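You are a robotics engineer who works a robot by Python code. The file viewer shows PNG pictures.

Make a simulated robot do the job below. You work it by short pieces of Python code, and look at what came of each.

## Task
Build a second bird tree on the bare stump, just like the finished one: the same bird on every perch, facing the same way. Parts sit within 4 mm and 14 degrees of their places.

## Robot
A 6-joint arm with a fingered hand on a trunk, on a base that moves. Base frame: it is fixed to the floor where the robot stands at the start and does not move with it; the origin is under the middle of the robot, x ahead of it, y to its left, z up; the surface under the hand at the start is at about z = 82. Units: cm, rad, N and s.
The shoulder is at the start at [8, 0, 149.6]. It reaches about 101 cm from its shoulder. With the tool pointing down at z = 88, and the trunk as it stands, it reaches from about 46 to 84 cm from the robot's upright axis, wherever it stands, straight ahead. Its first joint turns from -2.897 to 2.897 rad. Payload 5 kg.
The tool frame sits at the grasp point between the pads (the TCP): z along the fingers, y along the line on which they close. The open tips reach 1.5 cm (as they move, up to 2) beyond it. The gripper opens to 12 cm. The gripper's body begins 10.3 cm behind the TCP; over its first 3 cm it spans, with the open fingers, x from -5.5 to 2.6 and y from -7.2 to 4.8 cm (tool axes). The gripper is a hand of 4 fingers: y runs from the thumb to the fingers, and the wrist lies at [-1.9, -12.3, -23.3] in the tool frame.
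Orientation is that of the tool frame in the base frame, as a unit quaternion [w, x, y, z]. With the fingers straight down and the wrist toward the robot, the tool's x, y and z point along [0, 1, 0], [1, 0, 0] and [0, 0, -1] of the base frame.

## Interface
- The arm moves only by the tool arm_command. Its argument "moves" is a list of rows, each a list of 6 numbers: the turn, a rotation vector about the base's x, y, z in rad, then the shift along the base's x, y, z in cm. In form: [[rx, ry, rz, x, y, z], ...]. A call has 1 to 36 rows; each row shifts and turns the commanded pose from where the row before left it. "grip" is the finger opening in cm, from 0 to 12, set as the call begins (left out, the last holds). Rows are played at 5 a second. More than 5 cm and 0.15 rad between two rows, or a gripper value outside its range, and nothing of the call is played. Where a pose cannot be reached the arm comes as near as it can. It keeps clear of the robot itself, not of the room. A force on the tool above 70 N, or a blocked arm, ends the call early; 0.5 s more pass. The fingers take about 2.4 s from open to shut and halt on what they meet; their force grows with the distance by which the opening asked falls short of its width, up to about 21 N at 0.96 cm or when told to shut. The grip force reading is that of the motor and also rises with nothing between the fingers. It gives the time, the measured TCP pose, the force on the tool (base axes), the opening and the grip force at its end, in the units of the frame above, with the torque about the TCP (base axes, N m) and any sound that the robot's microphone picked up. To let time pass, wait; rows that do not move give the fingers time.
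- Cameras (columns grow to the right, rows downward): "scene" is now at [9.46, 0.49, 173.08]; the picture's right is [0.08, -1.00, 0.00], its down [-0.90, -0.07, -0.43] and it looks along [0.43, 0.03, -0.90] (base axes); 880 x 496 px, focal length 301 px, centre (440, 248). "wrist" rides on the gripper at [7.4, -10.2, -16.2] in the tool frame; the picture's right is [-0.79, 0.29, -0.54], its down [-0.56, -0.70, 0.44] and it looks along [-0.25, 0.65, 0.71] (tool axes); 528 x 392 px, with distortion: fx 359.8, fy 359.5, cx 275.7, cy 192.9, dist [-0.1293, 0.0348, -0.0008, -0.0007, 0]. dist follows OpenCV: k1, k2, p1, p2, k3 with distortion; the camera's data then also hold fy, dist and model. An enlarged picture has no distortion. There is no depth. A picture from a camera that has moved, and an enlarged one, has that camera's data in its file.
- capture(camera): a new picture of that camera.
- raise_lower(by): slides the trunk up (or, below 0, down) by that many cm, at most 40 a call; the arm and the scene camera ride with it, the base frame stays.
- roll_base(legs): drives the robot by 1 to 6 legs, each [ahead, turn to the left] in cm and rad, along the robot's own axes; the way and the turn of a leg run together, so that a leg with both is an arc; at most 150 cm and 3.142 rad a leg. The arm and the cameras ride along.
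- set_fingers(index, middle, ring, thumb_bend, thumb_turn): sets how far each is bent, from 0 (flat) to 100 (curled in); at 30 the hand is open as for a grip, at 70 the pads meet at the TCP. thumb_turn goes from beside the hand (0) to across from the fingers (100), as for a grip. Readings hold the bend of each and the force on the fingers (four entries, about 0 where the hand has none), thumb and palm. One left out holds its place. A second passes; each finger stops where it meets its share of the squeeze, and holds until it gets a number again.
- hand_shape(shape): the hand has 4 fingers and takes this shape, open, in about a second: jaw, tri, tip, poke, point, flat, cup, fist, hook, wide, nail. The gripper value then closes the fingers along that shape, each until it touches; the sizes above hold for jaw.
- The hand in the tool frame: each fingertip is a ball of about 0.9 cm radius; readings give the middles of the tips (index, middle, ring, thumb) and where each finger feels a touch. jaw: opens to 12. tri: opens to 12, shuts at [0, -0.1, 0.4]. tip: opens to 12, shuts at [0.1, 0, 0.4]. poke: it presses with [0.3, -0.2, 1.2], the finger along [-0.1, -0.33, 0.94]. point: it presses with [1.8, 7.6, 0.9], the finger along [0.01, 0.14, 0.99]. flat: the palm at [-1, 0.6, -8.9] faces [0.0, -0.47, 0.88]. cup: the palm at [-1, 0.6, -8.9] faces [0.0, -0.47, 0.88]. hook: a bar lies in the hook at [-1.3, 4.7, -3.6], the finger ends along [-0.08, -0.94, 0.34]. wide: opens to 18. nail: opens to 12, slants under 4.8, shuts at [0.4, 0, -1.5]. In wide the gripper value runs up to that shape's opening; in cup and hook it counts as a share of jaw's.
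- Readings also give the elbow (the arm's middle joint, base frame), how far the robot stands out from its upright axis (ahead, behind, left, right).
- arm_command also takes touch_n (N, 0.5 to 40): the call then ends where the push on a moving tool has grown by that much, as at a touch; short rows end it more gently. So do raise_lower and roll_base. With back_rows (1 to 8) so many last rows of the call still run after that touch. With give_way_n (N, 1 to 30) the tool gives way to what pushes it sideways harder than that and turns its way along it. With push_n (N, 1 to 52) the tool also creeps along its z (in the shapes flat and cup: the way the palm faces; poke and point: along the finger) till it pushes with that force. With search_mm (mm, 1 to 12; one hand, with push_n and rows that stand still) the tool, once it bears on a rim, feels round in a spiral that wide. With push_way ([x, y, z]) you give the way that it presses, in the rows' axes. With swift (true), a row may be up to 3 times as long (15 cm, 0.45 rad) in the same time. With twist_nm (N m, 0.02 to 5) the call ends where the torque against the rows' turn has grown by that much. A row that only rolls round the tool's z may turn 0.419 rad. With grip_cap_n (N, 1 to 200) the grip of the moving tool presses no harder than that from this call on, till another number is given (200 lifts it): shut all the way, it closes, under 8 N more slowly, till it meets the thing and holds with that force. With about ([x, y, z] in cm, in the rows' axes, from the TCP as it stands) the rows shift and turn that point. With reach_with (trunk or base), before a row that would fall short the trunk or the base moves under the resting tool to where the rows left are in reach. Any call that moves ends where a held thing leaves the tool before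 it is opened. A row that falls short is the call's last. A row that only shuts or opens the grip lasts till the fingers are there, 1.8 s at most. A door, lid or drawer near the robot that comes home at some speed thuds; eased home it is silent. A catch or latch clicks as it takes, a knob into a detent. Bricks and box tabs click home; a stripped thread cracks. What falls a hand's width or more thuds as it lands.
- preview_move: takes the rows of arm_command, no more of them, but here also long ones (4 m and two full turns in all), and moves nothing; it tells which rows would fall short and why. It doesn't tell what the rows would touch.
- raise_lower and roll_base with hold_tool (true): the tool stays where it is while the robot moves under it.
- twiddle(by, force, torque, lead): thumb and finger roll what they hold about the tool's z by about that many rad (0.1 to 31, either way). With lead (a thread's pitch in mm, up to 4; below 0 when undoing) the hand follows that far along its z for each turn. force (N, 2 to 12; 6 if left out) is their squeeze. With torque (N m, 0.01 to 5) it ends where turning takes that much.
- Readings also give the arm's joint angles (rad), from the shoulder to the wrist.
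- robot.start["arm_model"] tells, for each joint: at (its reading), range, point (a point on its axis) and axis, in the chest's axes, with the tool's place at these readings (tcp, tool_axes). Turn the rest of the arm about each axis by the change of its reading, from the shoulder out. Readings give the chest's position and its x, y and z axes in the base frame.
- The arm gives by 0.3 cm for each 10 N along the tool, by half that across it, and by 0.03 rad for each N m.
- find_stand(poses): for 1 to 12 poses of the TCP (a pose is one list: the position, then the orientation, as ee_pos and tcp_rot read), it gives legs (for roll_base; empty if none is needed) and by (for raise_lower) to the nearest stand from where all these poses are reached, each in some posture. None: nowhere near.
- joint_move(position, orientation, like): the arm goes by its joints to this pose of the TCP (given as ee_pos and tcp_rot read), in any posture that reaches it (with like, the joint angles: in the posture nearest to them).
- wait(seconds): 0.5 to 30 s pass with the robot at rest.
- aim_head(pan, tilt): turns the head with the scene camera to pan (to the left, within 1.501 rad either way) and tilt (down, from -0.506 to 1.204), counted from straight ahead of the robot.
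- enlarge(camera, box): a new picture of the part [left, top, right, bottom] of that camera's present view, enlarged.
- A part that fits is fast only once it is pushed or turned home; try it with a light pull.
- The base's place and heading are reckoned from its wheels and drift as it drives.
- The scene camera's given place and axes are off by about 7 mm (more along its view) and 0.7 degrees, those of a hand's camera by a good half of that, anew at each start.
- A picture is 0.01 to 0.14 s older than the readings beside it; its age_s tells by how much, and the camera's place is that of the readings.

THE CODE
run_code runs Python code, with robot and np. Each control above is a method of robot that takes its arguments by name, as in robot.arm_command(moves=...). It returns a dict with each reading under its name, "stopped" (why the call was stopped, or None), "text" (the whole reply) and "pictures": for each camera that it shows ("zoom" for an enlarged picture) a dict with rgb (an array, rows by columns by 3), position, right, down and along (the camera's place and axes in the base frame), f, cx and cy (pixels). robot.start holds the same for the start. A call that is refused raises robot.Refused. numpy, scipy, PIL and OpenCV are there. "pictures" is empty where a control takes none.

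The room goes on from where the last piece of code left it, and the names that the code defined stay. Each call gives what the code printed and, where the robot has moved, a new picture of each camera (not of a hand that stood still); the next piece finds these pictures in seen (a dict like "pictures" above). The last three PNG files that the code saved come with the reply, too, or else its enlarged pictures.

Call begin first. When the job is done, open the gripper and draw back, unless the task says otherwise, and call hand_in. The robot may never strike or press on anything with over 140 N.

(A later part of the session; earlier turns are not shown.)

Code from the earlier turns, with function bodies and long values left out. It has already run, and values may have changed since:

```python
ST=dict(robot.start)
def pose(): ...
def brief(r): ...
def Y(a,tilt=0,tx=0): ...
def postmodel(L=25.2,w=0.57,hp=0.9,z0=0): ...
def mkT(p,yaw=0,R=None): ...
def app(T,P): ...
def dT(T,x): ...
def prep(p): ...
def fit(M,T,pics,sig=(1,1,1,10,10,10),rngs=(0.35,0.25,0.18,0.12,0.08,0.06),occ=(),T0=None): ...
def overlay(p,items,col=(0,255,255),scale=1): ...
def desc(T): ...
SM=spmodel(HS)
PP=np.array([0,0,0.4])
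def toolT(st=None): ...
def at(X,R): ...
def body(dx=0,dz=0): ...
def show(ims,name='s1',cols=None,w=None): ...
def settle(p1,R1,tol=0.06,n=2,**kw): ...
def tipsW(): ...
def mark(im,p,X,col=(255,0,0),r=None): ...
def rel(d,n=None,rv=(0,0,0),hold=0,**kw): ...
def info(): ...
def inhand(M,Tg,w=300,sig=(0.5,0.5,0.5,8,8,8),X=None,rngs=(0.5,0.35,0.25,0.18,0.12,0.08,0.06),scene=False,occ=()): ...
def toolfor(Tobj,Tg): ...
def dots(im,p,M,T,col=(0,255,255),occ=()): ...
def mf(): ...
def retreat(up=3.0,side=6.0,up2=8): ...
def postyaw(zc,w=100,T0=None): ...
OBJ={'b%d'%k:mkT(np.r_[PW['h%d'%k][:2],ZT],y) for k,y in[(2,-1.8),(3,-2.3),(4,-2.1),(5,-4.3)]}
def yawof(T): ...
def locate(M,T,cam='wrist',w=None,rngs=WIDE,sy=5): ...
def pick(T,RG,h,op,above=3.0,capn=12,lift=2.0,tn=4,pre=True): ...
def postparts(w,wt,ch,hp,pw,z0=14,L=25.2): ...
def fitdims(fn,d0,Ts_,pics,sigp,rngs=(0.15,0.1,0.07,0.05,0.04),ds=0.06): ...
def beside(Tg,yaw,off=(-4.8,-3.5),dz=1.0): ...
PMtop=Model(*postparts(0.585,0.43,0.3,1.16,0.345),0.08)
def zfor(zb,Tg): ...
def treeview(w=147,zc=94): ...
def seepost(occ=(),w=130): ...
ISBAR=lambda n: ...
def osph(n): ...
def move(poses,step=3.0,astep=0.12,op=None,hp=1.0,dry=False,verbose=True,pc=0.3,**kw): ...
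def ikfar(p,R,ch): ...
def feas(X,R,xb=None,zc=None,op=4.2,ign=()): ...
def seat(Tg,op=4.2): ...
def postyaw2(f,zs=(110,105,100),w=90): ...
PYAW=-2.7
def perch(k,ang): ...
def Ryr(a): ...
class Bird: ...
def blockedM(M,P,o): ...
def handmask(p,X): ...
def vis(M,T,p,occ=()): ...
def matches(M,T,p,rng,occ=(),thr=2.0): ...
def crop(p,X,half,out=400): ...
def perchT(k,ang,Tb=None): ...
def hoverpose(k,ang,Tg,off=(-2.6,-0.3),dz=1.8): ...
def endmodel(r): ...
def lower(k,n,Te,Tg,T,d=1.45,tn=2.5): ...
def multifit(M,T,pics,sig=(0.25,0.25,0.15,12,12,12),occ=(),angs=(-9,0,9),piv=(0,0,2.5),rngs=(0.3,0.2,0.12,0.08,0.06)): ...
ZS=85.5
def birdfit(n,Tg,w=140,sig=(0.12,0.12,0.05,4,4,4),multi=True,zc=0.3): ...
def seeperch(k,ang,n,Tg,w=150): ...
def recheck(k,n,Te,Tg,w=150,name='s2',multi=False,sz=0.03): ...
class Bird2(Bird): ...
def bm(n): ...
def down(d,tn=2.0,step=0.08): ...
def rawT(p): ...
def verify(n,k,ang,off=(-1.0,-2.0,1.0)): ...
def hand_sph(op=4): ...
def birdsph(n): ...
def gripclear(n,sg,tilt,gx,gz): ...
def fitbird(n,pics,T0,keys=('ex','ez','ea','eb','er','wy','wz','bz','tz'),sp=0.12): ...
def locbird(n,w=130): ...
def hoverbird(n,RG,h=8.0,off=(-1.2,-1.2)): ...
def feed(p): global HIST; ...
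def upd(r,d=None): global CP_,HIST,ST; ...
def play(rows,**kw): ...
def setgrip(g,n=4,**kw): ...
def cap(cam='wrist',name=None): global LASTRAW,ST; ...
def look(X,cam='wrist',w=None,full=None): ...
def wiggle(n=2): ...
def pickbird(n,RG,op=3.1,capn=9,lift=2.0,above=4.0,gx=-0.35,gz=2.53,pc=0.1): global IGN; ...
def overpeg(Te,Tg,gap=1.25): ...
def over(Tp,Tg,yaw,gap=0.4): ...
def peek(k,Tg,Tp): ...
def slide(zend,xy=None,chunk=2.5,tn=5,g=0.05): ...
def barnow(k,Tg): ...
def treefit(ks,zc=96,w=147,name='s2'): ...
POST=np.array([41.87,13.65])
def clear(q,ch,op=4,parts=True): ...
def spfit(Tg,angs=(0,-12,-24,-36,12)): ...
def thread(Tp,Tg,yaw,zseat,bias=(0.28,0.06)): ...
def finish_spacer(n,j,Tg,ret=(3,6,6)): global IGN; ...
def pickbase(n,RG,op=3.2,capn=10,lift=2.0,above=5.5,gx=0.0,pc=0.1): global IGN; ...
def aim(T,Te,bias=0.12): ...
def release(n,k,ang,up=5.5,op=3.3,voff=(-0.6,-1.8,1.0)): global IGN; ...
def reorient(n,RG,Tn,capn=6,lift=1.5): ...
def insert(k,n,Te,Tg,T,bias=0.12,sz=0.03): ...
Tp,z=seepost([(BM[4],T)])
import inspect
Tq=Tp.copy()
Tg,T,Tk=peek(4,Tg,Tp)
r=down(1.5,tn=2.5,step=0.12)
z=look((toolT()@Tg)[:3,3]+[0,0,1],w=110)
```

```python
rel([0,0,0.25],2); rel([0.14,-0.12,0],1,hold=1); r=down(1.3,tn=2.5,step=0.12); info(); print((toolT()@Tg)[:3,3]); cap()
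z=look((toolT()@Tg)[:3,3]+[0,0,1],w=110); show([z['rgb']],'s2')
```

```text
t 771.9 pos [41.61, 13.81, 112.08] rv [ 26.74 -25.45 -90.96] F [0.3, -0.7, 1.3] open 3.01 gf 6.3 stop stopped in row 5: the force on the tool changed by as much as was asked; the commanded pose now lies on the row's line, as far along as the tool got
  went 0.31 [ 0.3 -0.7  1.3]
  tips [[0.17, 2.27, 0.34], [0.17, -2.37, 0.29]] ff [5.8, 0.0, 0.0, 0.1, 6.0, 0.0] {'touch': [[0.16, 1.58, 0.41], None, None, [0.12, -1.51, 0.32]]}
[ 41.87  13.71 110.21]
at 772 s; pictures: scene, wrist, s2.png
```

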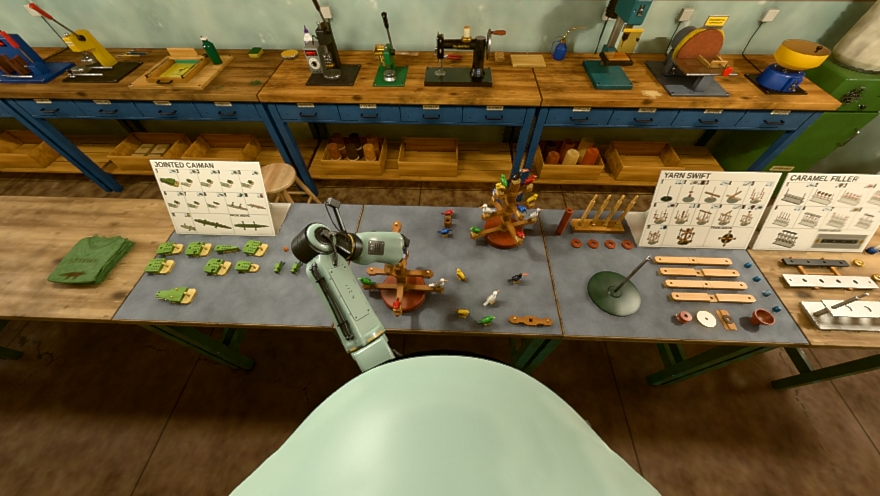

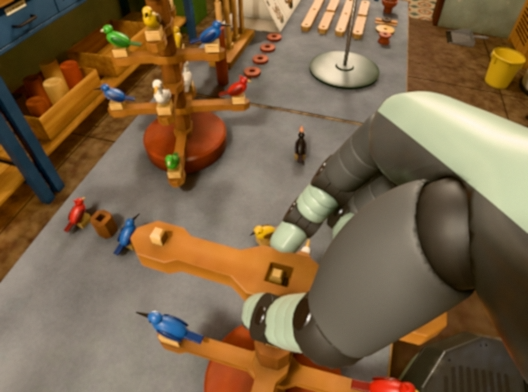

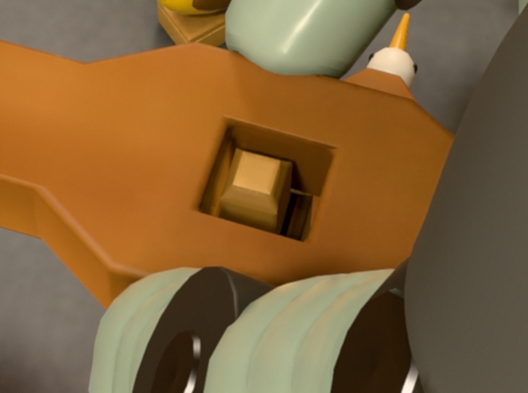

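```python
rel([0,0,0.2],2,hold=3); print(mf()); cap()
Tg,T,Tk=peek(4,Tg,Tp); print(desc(T))
```

```text
[ 0.12 -0.17 -0.49]
held p [ 41.97  13.67 110.38] yaw -92.0 lean [-1.2  1.9] {'inl': 0.64, 'n': 430, 'med': 0.022}
peg p [41.92 14.02 85.48] yaw -2.7 lean [0. 0.] {'inl': 0.5, 'n': 20, 'med': 0.004} | post-bar [-0.05  0.35]
p [ 41.97  13.67 110.38] yaw -92.0 lean [-1.2  1.9]
at 773 s; pictures: scene, wrist, s2.png
```

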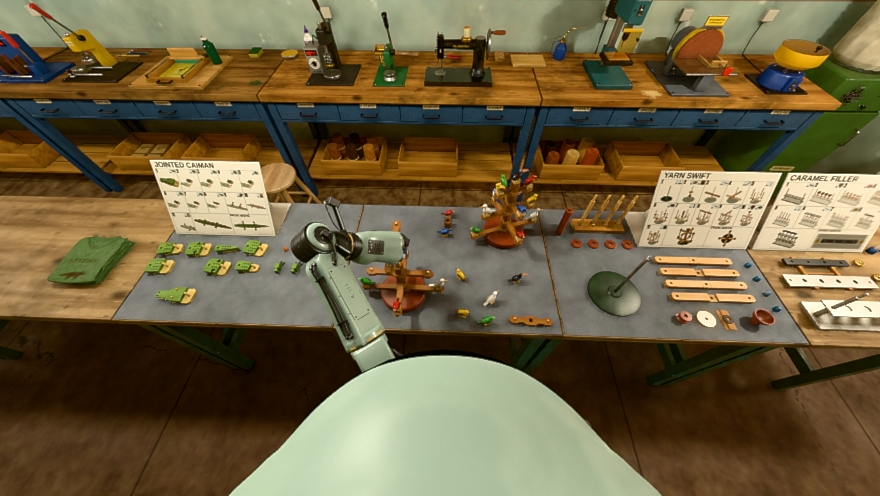

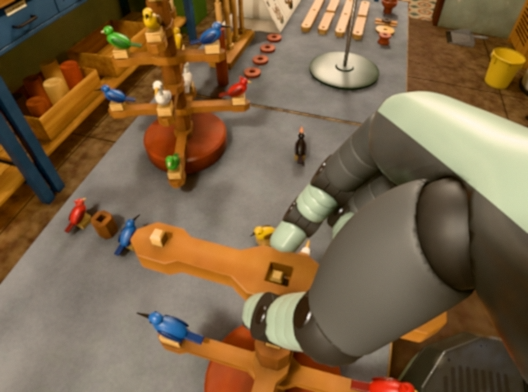

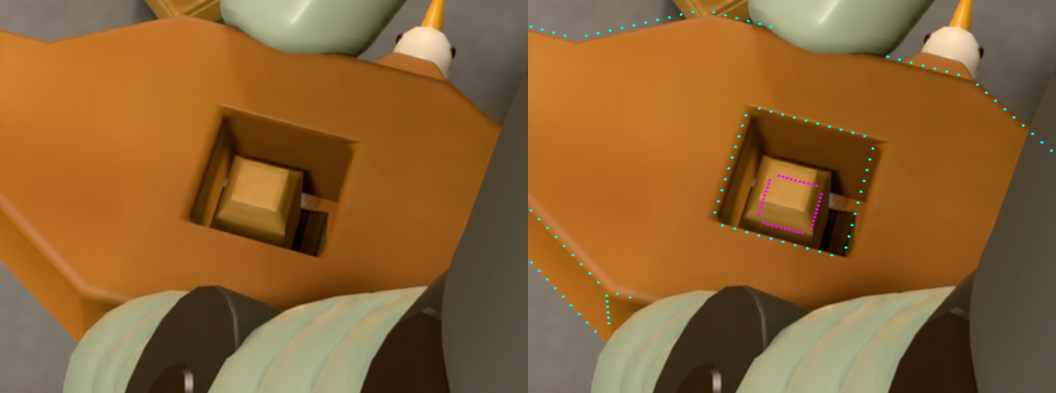

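```python
rel([0.03,-0.16,0],1,hold=1); r=down(1.3,tn=2.5,step=0.12); info(); print((toolT()@Tg)[:3,3]); cap()
z=look((toolT()@Tg)[:3,3]+[0,0,1],w=110); show([z['rgb']],'s2')
```

```text
t 776.3 pos [41.715, 13.678, 110.994] rv [ 26.74 -25.45 -90.96] F [-0.1, 0.4, -0.6] open 2.86 gf 6.1 stop None
  went 1.33 [-0.15 -0.5  -0.41]
  tips [[0.11, 2.31, 0.58], [0.0, -2.21, 0.38]] ff [4.8, 0.1, 0.0, 0.1, 4.7, 0.0] {'touch': [[0.18, 1.72, 0.5], None, None, [0.08, -1.53, 0.42]]}
[ 42.03  13.49 109.07]
at 776 s; pictures: scene, wrist, s2.png
```

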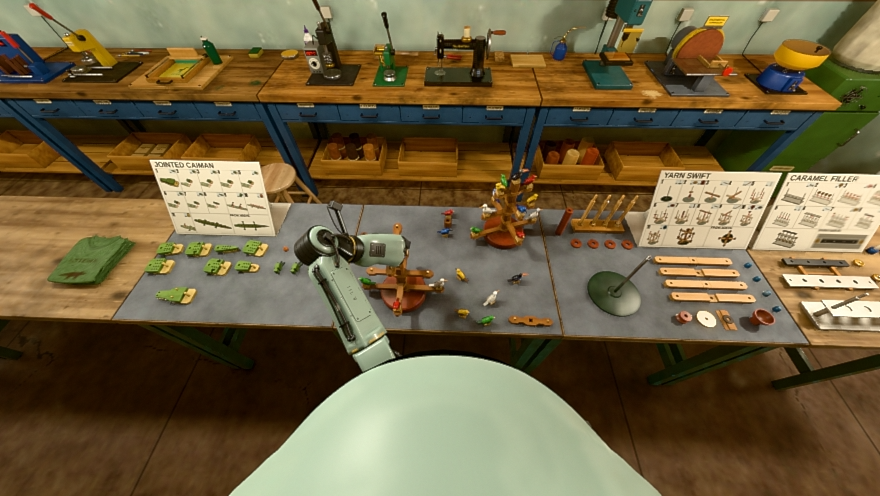

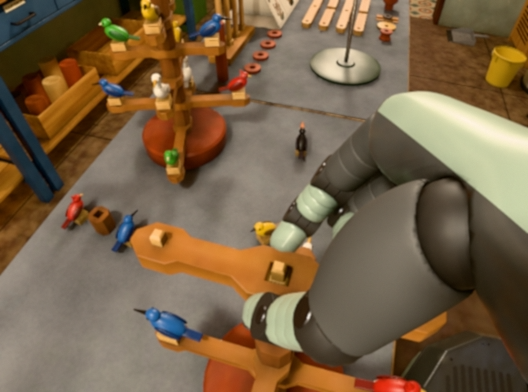

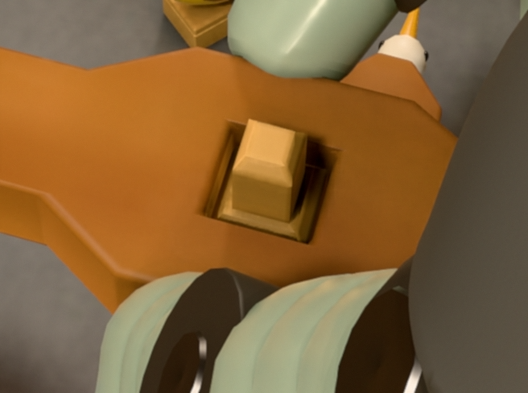

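```python
ok=slide(zfor(ZS+15+0.6,Tg)); print(ok); cap(); T=barnow(4,Tg)
```

```text
[41.734, 13.683, 108.464] [ 0.22  0.01 -0.59] 4.6 4.8 2.86 
[41.767, 13.717, 105.941] [ 1.55 -0.54  0.01] 5.1 4.7 2.69 
[41.836, 13.667, 103.377] [ 0.46  0.07 -0.25] 4.6 4.6 2.79 
[41.816, 13.7, 103.047] [-0.09 -0.12 -0.5 ] 4.7 4.7 2.79 
True
p [ 42.19  13.47 101.01] yaw -91.7 lean [-1.4  0.5] {'inl': 0.65, 'n': 209, 'med': 0.018}
at 785 s; pictures: scene, wrist, s1.png
```

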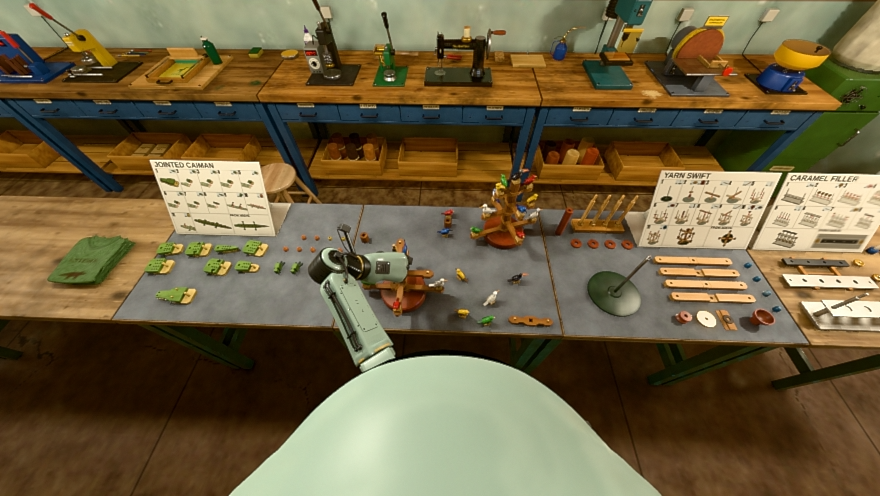

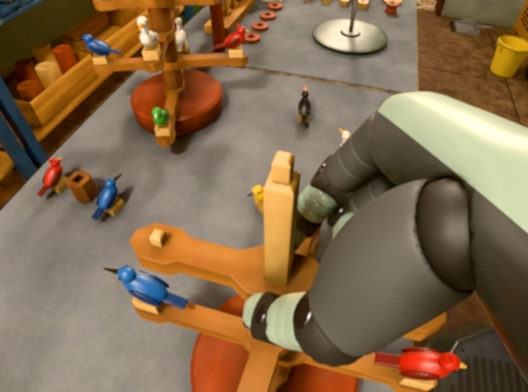

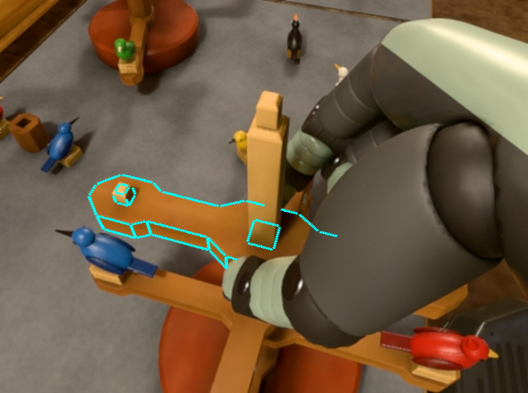

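```python
rel([0,0,0],1,rv=(0,0,np.radians(-0.8)))
r=rel([0,0,-1.6],10,hold=2,touch_n=2.5); brief(r); print('seat',(toolT()@Tg)[2,3],ZS+15); cap(); T=barnow(4,Tg)
```

```text
t 788.0 pos [41.94, 13.67, 102.07] rv [ 26.6  -25.87 -91.87] F [0.8, -1.1, 1.1] open 2.85 gf 7.0 stop stopped in row 8: the force on the tool changed by as much as was asked; the commanded pose now lies on the row's line, as far along as the tool got
seat 100.14744560233765 100.5
p [ 42.25  13.44 100.08] yaw -93.0 lean [-1.3  1. ] {'inl': 0.66, 'n': 211, 'med': 0.018}
at 788 s; pictures: scene, wrist, s1.png
```

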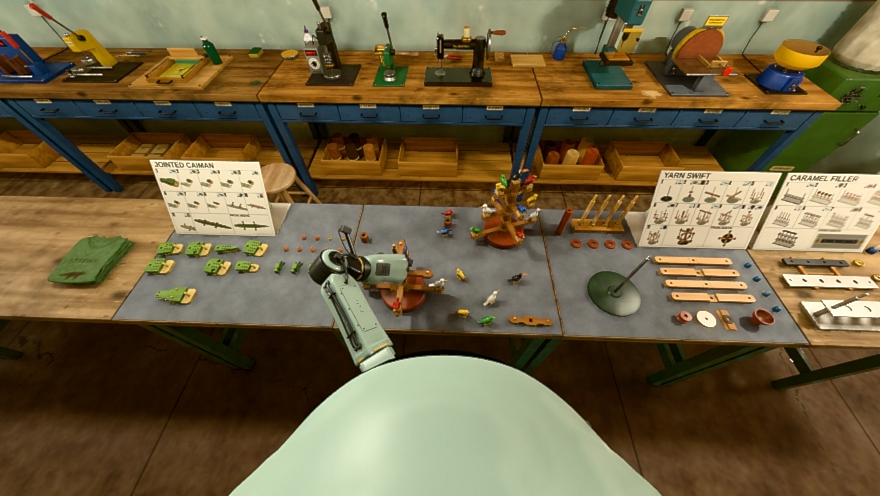

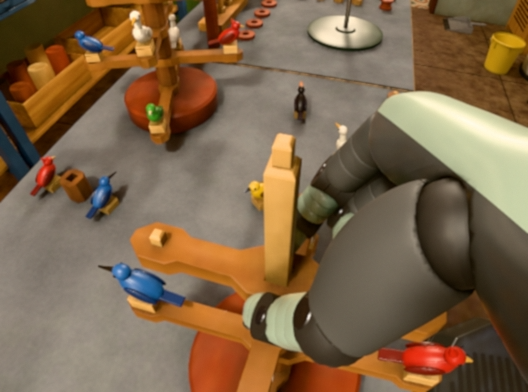

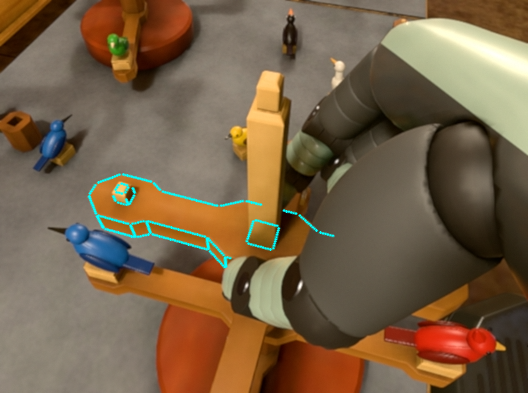

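```python
setgrip(4.2,6); OBJ['b4']=mkT(np.r_[POST,ZS+15],PYAW-90); retreat(3,5,5); IGN=set()
wiggle(1); print(treefit([1,2,3,4]))
```

```text
t 792.5 pos [34.78, 14.28, 111.58] rv [ 26.6  -25.87 -91.87] F [0.3, 0.7, -1.0] open 4.25 gf 0.2 stop None
bar 1 p [42.02 13.57 85.5 ] yaw -2.9 lean [-0. -0.] {'inl': 0.48, 'n': 208, 'med': 0.022}
bar 2 p [41.95 13.57 90.5 ] yaw -92.3 lean [-0.  0.] {'inl': 0.76, 'n': 249, 'med': 0.013}
bar 3 p [41.94 13.54 95.5 ] yaw -3.2 lean [-0. -0.] {'inl': 0.3, 'n': 160, 'med': 0.031}
bar 4 p [ 41.93  13.63 100.5 ] yaw -93.5 lean [-0.  0.] {'inl': 0.31, 'n': 196, 'med': 0.031}
[array([[ 1.  ,  0.05, -0.  , 42.02],
       [-0.05,  1.  , -0.  , 13.57],
       [ 0.  ,  0.  ,  1.  , 85.5 ],
       [ 0.  ,  0.  ,  0.  ,  1.  ]]), array([[-0.04,  1.  , -0.  , 41.95],
       [-1.  , -0.04,  0.  , 13.57],
       [ 0.  ,  0.  ,  1.  , 90.5 ],
       [ 0.  ,  0.  ,  0.  ,  1.  ]]), array([[ 1.  ,  0.06, -0.  , 41.94],
       [-0.06,  1.  , -0.  , 13.54],
       [ 0.  ,  0.  ,  1.  , 95.5 ],
       [ 0.  ,  0.  ,  0.  ,  1.  ]]), array([[ -0.06,   1.  ,  -0.  ,  41.93],
       [ -1.  ,  -0.06,   0.  ,  13.63],
       [  0.  ,   0.  ,   1.  , 100.5 ],
       [  0.  ,   0.  ,   0.  ,   1.  ]])]
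at 793 s; pictures: scene, wrist, s2.png
```

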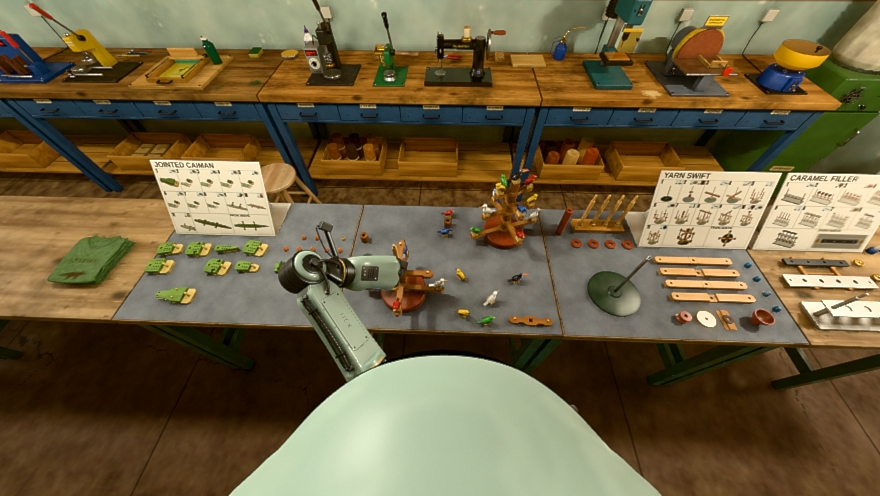

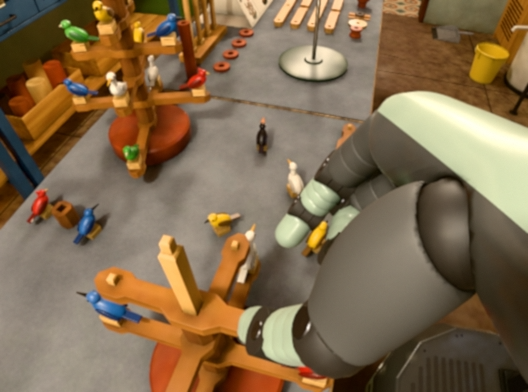

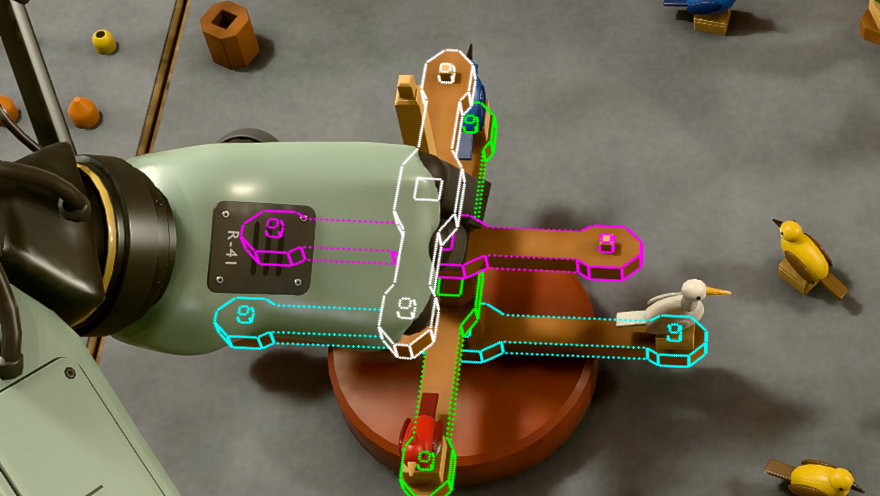

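```python
print({n:desc(OBJ[n]) for n in OBJ if OBJ[n][2,3]<84})
print(ST['robot x, y, heading'],ST['chest position'],ST['joint angles'])
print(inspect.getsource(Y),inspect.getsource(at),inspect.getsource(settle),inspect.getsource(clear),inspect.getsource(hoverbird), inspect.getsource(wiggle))
X=OBJ['sA'][:3,3]+[0,0,2.4]
for xb in (-19.5,-14,-10,-6):
  for zc in (146,151,155.7):
    print(xb,zc,[feas(X,Y(-27,t),xb,zc,ign=('sA',)) for t in (10,15,20)], '| place',feas(np.r_[POST,113.5+2.4],Y(PYAW,15),xb,zc))
```

```text
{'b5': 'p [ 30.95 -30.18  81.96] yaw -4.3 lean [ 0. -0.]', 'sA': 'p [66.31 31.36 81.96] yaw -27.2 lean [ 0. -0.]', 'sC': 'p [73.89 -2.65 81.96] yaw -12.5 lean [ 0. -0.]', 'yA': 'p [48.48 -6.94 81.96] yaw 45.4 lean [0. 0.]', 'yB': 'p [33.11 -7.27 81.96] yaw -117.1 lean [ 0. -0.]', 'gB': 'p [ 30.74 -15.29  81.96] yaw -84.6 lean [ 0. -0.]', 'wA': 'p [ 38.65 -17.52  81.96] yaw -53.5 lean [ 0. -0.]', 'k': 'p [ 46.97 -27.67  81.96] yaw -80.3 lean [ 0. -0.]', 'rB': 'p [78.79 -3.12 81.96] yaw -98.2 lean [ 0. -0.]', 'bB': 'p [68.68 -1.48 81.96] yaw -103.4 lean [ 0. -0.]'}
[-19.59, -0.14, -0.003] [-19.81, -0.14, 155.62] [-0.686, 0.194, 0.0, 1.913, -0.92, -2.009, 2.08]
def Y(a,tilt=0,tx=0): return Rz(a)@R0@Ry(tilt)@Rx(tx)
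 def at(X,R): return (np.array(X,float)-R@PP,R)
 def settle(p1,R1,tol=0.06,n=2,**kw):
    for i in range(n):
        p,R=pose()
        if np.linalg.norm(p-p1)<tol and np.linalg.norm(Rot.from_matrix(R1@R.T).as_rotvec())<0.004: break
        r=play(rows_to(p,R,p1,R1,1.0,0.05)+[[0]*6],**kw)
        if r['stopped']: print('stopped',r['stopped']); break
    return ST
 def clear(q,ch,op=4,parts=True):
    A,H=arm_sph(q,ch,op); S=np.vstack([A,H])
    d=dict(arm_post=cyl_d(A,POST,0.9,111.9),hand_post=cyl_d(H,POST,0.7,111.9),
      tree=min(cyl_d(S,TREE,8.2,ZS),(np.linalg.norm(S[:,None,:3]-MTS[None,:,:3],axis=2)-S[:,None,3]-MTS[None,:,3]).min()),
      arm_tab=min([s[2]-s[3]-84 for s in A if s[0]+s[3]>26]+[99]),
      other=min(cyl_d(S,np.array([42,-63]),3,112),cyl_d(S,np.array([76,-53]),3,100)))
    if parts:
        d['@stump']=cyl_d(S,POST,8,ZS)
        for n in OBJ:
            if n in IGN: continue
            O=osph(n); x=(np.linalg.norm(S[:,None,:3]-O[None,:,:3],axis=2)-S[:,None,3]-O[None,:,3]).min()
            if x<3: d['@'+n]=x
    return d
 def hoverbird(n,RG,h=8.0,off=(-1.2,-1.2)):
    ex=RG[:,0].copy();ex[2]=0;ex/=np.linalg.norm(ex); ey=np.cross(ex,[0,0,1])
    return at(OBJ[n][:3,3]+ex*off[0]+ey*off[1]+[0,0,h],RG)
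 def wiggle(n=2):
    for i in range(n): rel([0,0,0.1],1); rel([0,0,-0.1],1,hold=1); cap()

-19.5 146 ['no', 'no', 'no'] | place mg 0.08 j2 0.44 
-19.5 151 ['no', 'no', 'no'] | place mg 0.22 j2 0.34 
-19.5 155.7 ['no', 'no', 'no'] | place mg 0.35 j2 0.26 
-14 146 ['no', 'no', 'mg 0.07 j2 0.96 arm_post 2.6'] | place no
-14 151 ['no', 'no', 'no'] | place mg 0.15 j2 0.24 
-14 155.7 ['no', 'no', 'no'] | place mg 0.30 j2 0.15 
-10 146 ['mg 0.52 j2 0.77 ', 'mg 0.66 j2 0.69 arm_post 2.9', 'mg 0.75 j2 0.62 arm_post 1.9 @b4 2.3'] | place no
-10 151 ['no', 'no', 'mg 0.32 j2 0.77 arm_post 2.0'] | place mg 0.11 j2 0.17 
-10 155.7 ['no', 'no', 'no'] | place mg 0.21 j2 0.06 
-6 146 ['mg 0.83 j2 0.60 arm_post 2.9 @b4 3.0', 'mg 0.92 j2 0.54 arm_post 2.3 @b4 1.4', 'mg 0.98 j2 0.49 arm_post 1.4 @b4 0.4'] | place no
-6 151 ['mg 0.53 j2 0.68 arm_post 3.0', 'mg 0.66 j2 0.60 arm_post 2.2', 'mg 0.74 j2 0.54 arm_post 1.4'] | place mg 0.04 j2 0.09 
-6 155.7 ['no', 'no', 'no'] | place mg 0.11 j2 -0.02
at 793 s; pictures: none, as the robot has not moved
```

```python
for t in (10,12,15,18): print(t,feas(np.r_[POST,104.3],Y(PYAW,t),-19.5,155.7,op=4.6))
RG=Y(-27.2,13)
p,R=pose()
move([(p+[0,0,5],R),at([42,26,117],Y(-60,22)),at([54,34,112],RG)],step=3)
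body(dx=9.5); body(dz=-9.5); cap()
```

```text
10 mg 0.65 j2 0.14 hand_post 0.2 @b4 1.4
12 mg 0.66 j2 0.13 hand_post 0.4 @b4 1.4
15 mg 0.68 j2 0.12 hand_post 0.5 @b4 1.4
18 mg 0.68 j2 0.11 hand_post 0.7 @b4 1.4
PLAN False {'hand_post': 4.9} 0.1149 [-0.57  0.67  0.    1.27 -0.45 -1.42  1.07] would fall short: row 1, 2 (row 1: joint 5 at its end (1 is at the shoulder); short by 2.1 cm and 0.0 rad; another posture of the arm reaches the last pose; with reach_with the robot looks for a place
Traceback (most recent call last):
  File "code122", line 4, in <module>
    move([(p+[0,0,5],R),at([42,26,117],Y(-60,22)),at([54,34,112],RG)],step=3)
    ~~~~^^^^^^^^^^^^^^^^^^^^^^^^^^^^^^^^^^^^^^^^^^^^^^^^^^^^^^^^^^^^^^^^^^^^^
  File "code47", line 35, in move
    raise RuntimeError('plan not clear')
RuntimeError: plan not clear
at 793 s; pictures: scene, wrist
```

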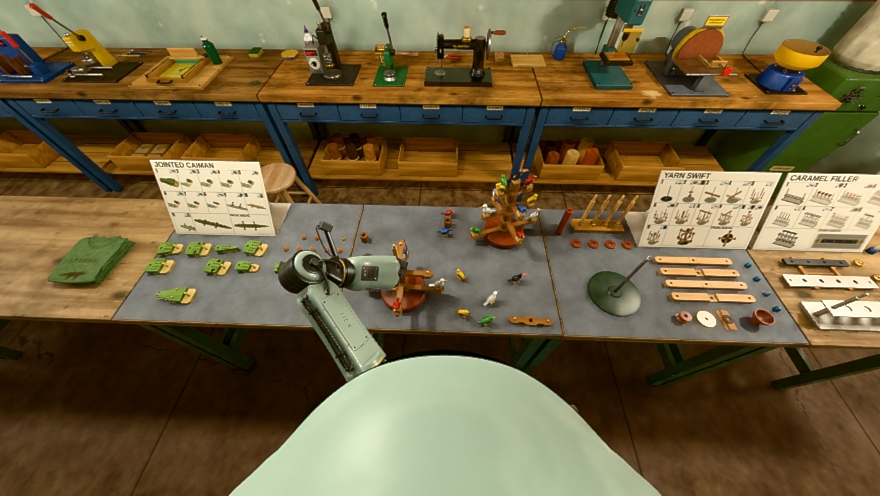

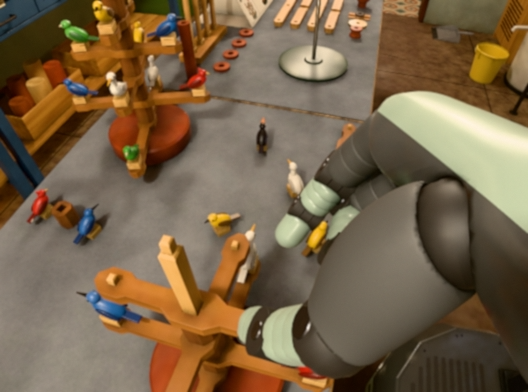

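```python
for t in (15,20,25,30,35): print(t,[feas(np.r_[POST,z],Y(PYAW,t),-19.5,155.7,op=4.6) for z in (104.3,107,110)])
print(PP)
RG=Y(-27.2,16)
p,R=pose()
for P in ([at([35.5,20,112.5],Y(-70,30)),at([42,28,114],Y(-50,22)),at([54,34,112],RG)],):
    move(P,step=3,dry=True)
```

```text
15 ['mg 0.68 j2 0.12 hand_post 0.5 @b4 1.4', 'mg 0.61 j2 0.15 hand_post 0.5', 'mg 0.52 j2 0.18 hand_post 1.3']
20 ['mg 0.68 j2 0.11 hand_post 0.8 @b4 1.4', 'mg 0.63 j2 0.13 hand_post 0.8', 'mg 0.56 j2 0.16 hand_post 1.4']
25 ['mg 0.70 j2 0.10 hand_post 1.1 @b4 1.4', 'mg 0.64 j2 0.12 hand_post 1.1', 'mg 0.58 j2 0.15 hand_post 1.5']
30 ['mg 0.72 j2 0.08 hand_post 1.4 @b4 1.4', 'mg 0.66 j2 0.10 hand_post 1.4', 'mg 0.60 j2 0.13 hand_post 1.5']
35 ['mg 0.75 j2 0.08 hand_post 1.5 @b4 1.4', 'mg 0.68 j2 0.09 hand_post 1.5', 'mg 0.62 j2 0.12 hand_post 1.5']
[0.  0.  0.4]
PLAN True {'hand_post': 4.1} 0.0 [-0.56  0.64  0.    1.31 -0.43 -1.39  1.09] every row is in reach
at 793 s; pictures: scene, wrist
```

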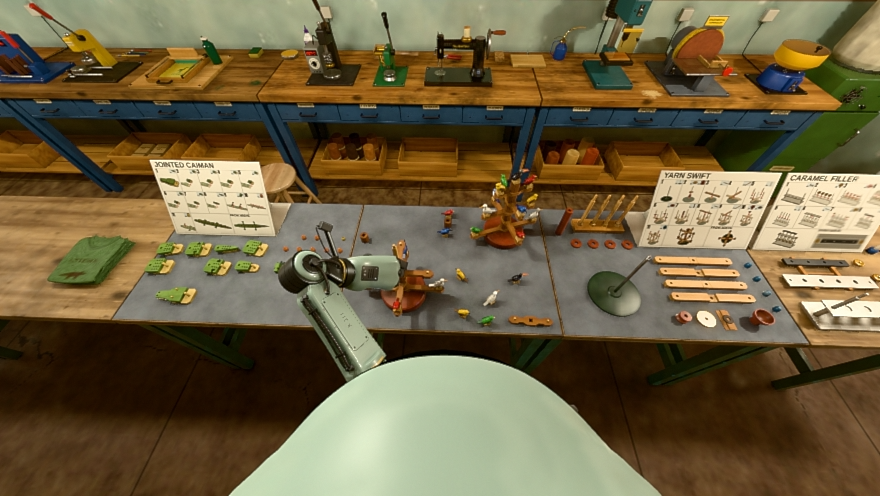

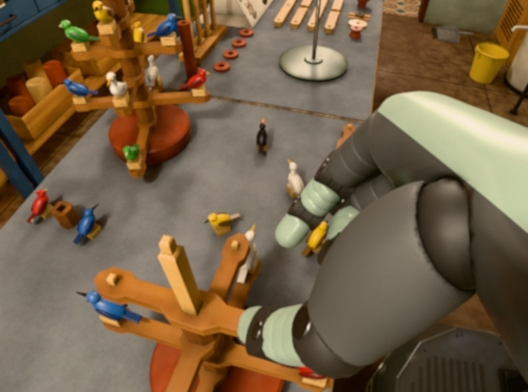

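```python
RG=Y(-27.2,16)
move([at([35.5,20,112.5],Y(-70,30)),at([42,28,114],Y(-50,22)),at([54,34,112],RG)],step=3)
body(dx=9.5); body(dz=-9.5)
hp_=hoverbird('sA',RG,h=8.5); move(hp_,step=2.5); wiggle(1)
T,z=locate(SM,OBJ['sA'],w=150); show([overlay(z,[(SM,T)])],'s1')
```

```text
t 796.6 pos [54.0, 33.79, 112.41] rv [ 15.58  -3.77 -26.65] F [0.4, 0.4, -1.2] open 4.25 gf 0.1 stop None
t 797.8 pos [63.45, 33.75, 112.57] rv [ 15.75  -4.1  -26.58] F [-0.3, -0.6, -0.1] open 4.25 gf 0.2 stop None
  base [-10.17, -0.47, 0.0] [-10.38, -0.16, 155.64]
t 799.5 pos [63.5, 33.85, 103.02] rv [ 15.67  -3.86 -26.75] F [0.5, 0.6, -0.6] open 4.25 gf 0.1 stop None
  base [-10.17, -0.47, 0.0] [-10.06, -0.12, 146.27]
t 801.2 pos [64.7, 30.65, 90.63] rv [ 15.67  -3.86 -26.75] F [0.4, 0.2, -1.1] open 4.25 gf 0.1 stop None
wrist p [66.03 31.51 81.96] yaw -27.0 lean [0. 0.] {'inl': 0.78, 'n': 186, 'med': 0.012}
at 802 s; pictures: scene, wrist, s1.png
```

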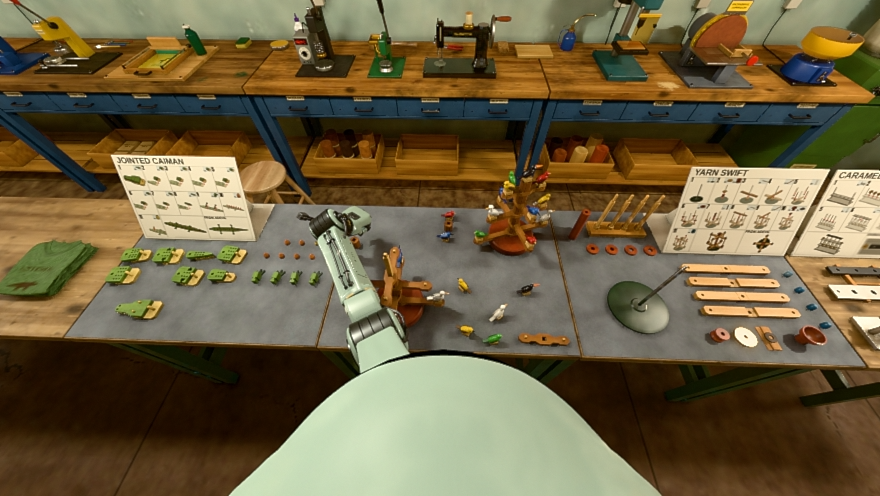

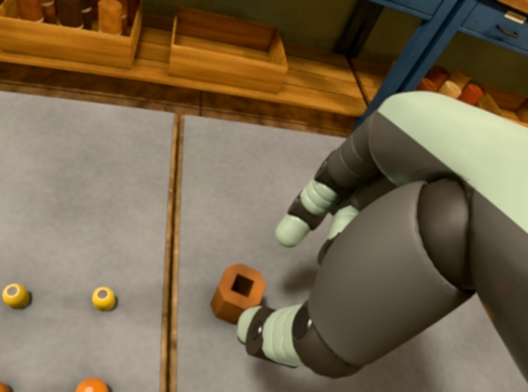

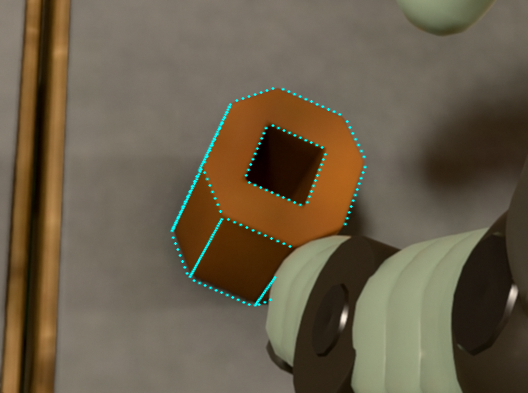

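```python
OBJ['sA']=T; IGN={'sA'}; RG=Y(-27.0,16)
print(feas(T[:3,3]+[0,0,2.4],RG,op=4.6))
Tg=pick(T,RG,2.4,4.6,capn=8,lift=2.5); cap(); Tg,T=spfit(Tg)
```

```text
mg 0.68 j2 0.67 arm_post 2.8
t 806.5 pos [66.0, 31.428, 84.77] rv [ 15.67  -4.02 -27.16] F [-1.2, 0.2, 0.6] open 4.5 gf 0.0 stop None
t 809.0 pos [66.016, 31.443, 84.794] rv [ 15.67  -4.02 -27.16] F [-0.8, 0.5, -0.7] open 2.59 gf 8.5 stop None
  tips [[0.09, 2.19, 0.54], [-0.05, -2.2, 0.34]] ff [6.9, 0.0, 0.0, 0.0, 7.0, 0.0] {'touch': [[0.08, 1.51, 0.46], None, None, [-0.1, -1.48, 0.32]]}
t 810.6 pos [66.012, 31.434, 87.277] rv [ 15.75  -3.94 -27.16] F [0.2, -0.4, -0.3] open 2.59 gf 7.9 stop None
  tips [[0.09, 2.19, 0.54], [-0.05, -2.2, 0.34]] ff [6.9, 0.0, 0.0, 0.1, 6.9, 0.0] {'touch': [[0.12, 1.56, 0.54], None, None, [0.03, -1.51, 0.34]]}
p [66.15 31.56 84.27] yaw -26.6 lean [-0.4  0.4] {'inl': 0.87, 'n': 182, 'med': 0.005} axis in tool [ 0.28 -0.01 -0.96] 16.178748001150684
at 811 s; pictures: scene, wrist, s1.png
```

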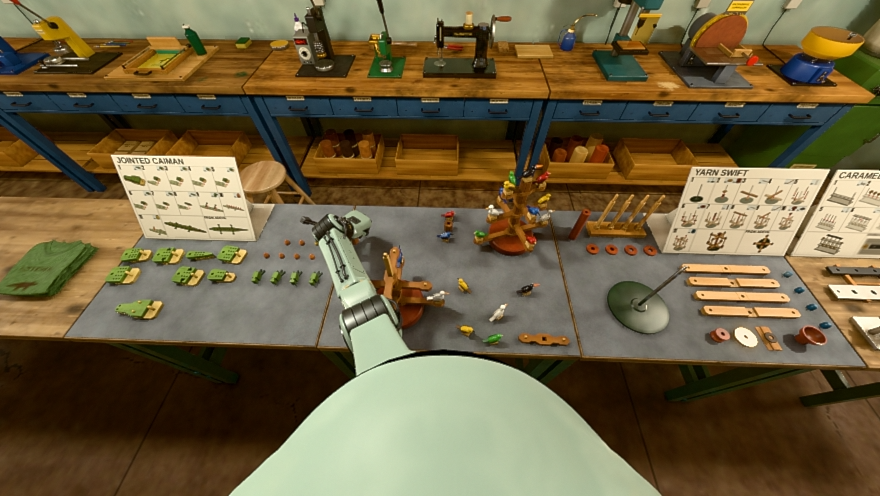

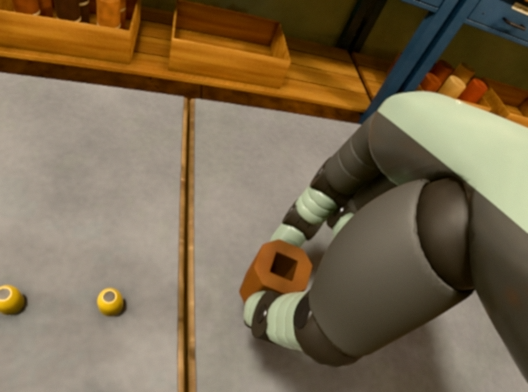

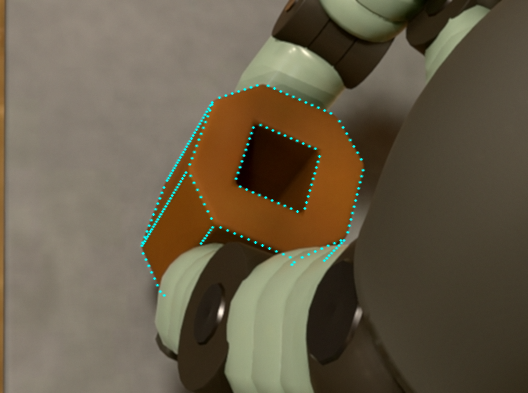

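```python
p,R=pose(); move([(p+[-2,1,20],R)],step=3)
body(dz=9.5); body(dx=-9.3)
p,R=pose(); move([at([50,22,119],Y(-12,16))],step=3)
beside(Tg,PYAW,off=(-2,-4.5)); wiggle(1); Tg,T=spfit(Tg,angs=(0,-8))
Tp,z=seepost(occ=[(SM,T)]); show([overlay(z,[(PMtop,Tp)])],'s2')
```

```text
t 812.5 pos [63.88, 32.47, 107.47] rv [ 15.67  -4.02 -27.16] F [-0.5, -0.8, -0.3] open 2.59 gf 7.8 stop None
t 814.2 pos [64.04, 32.34, 116.8] rv [ 15.67  -4.02 -27.16] F [-0.4, 0.3, -1.0] open 2.5 gf 7.5 stop None
  base [-10.17, -0.47, 0.0] [-9.99, -0.17, 155.58]
t 815.9 pos [54.65, 32.54, 116.75] rv [ 15.67  -3.86 -27.16] F [0.3, -0.7, 0.2] open 2.46 gf 7.9 stop None
  base [-19.69, -0.47, 0.003] [-19.39, -0.26, 155.59]
t 817.3 pos [49.8, 22.01, 119.62] rv [ 15.8   -1.63 -11.81] F [0.8, -0.1, -0.3] open 2.44 gf 8.0 stop None
t 819.8 pos [39.79, 8.9, 115.79] rv [16.19  0.08 -3.5 ] F [-0.5, -0.1, 0.4] open 2.44 gf 7.8 stop None
p [ 39.94   9.06 112.73] yaw -2.4 lean [ 0.3 -0.5] {'inl': 0.88, 'n': 186, 'med': 0.006} axis in tool [ 0.27 -0.   -0.96] 15.73730582135736
post p [41.68 13.62 85.48] yaw -2.7 lean [-0.  0.] {'inl': 0.89, 'n': 189, 'med': 0.01}
at 821 s; pictures: scene, wrist, s1.png, s2.png
```

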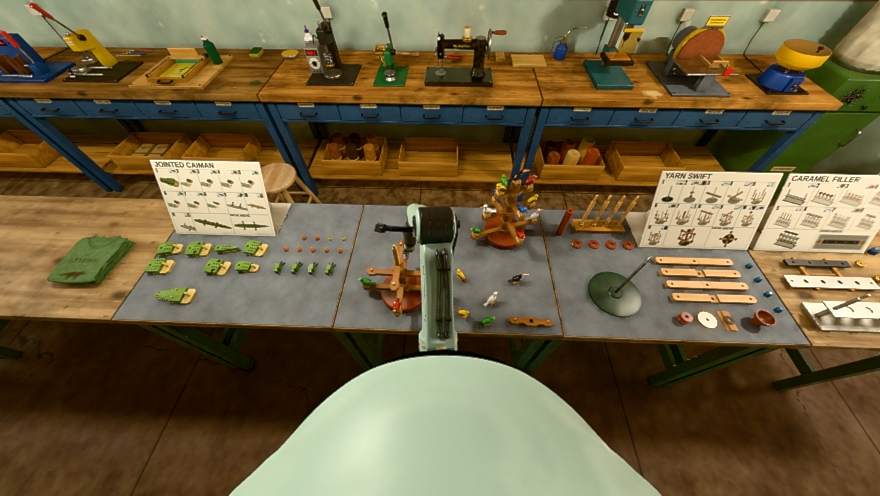

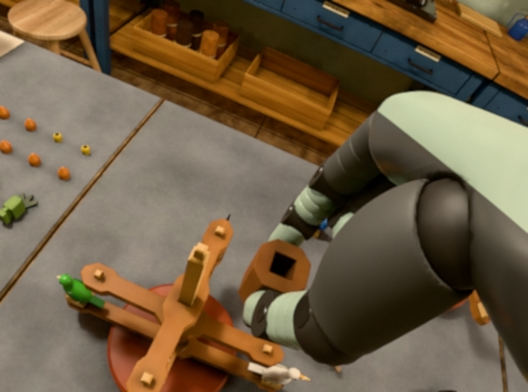

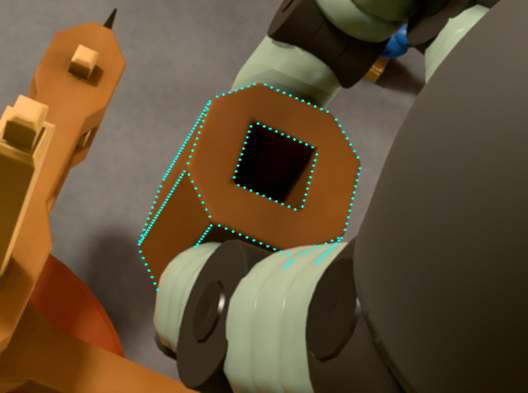

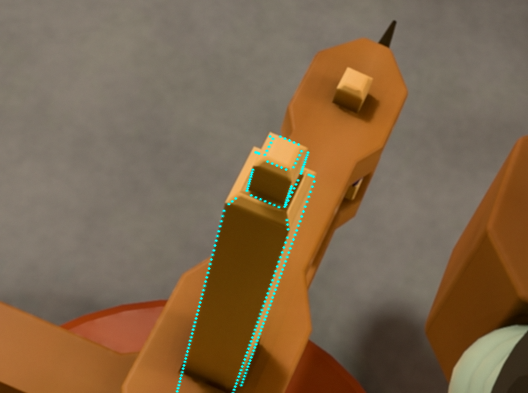

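```python
ok=thread(Tp,Tg,PYAW,ZS+20-3.6,bias=(0.2,0.06)); print(ok); cap()
```

```text
t 823.8 pos [41.847, 13.498, 115.4] rv [15.72 -0.46 -4.02] F [1.3, 0.6, 0.0] open 2.44 gf 7.4 stop None
   err [0.05 0.01 0.06]
t 825.0 pos [41.826, 13.486, 114.294] rv [15.61 -0.49 -4.07] F [-0.9, -0.1, -1.1] open 2.44 gf 7.5 stop None
t 827.6 pos [41.85, 13.516, 112.459] rv [15.61 -0.49 -4.07] F [0.0, 0.9, -1.2] open 2.78 gf 8.2 stop None
  went 1.83 [ 0.4   0.19 -0.26]
  tips [[0.05, 2.16, 0.5], [0.05, -2.33, 0.31]] ff [7.3, 0.0, 0.0, 0.1, 7.1, 0.0] {'touch': [[0.11, 1.54, 0.43], None, None, [0.1, -1.53, 0.3]]}
bottom 109.3580001292156
[41.874, 13.498, 109.969] [ 0.83  0.07 -0.06] 7.6 6.9 2.78 
[41.903, 13.49, 107.455] [ 0.44 -0.18 -0.05] 7.4 7.0 2.81 
[41.88, 13.522, 105.565] [ 1.07 -0.06  0.1 ] 7.9 6.7 2.81 
True
at 834 s; pictures: scene, wrist
```

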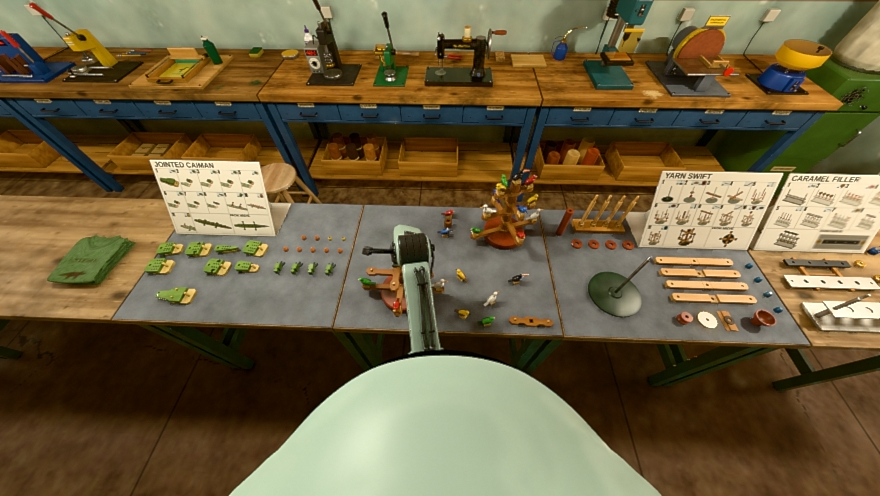

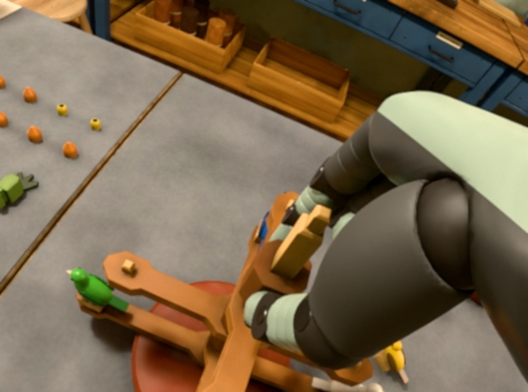

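```python
finish_spacer('sA',4,Tg,ret=(2,7,6)); wiggle(1)
p,R=pose(); move([at([38,-4,114],Y(-10,15))]); wiggle(1)
_=treefit([1,2,3,4])
```

```text
t 836.5 pos [41.89, 13.36, 104.7] rv [15.61 -0.49 -4.07] F [-0.2, 0.3, 2.0] open 2.83 gf 8.7 stop stopped in row 9: the force on the tool changed by as much as was asked; the commanded pose now lies on the row's line, as far along as the tool got
seat 101.5990001292156 101.9
t 841.5 pos [41.27, 4.43, 114.04] rv [15.6  -0.49 -4.14] F [0.1, -0.6, 0.6] open 4.35 gf 0.1 stop None
t 843.8 pos [37.88, -3.96, 114.33] rv [15.21 -1.22 -9.84] F [-0.6, -0.6, 0.1] open 4.35 gf 0.2 stop None
bar 1 p [42.03 13.52 85.51] yaw -2.8 lean [-0. -0.] {'inl': 0.53, 'n': 228, 'med': 0.03}
bar 2 p [41.97 13.5  90.5 ] yaw -92.5 lean [-0.  0.] {'inl': 0.8, 'n': 255, 'med': 0.013}
bar 3 p [41.99 13.5  95.51] yaw -3.2 lean [ 0. -0.] {'inl': 0.54, 'n': 287, 'med': 0.03}
bar 4 p [ 41.93  13.52 100.5 ] yaw -93.4 lean [-0.  0.] {'inl': 0.62, 'n': 400, 'med': 0.022}
at 845 s; pictures: scene, wrist, s2.png
```

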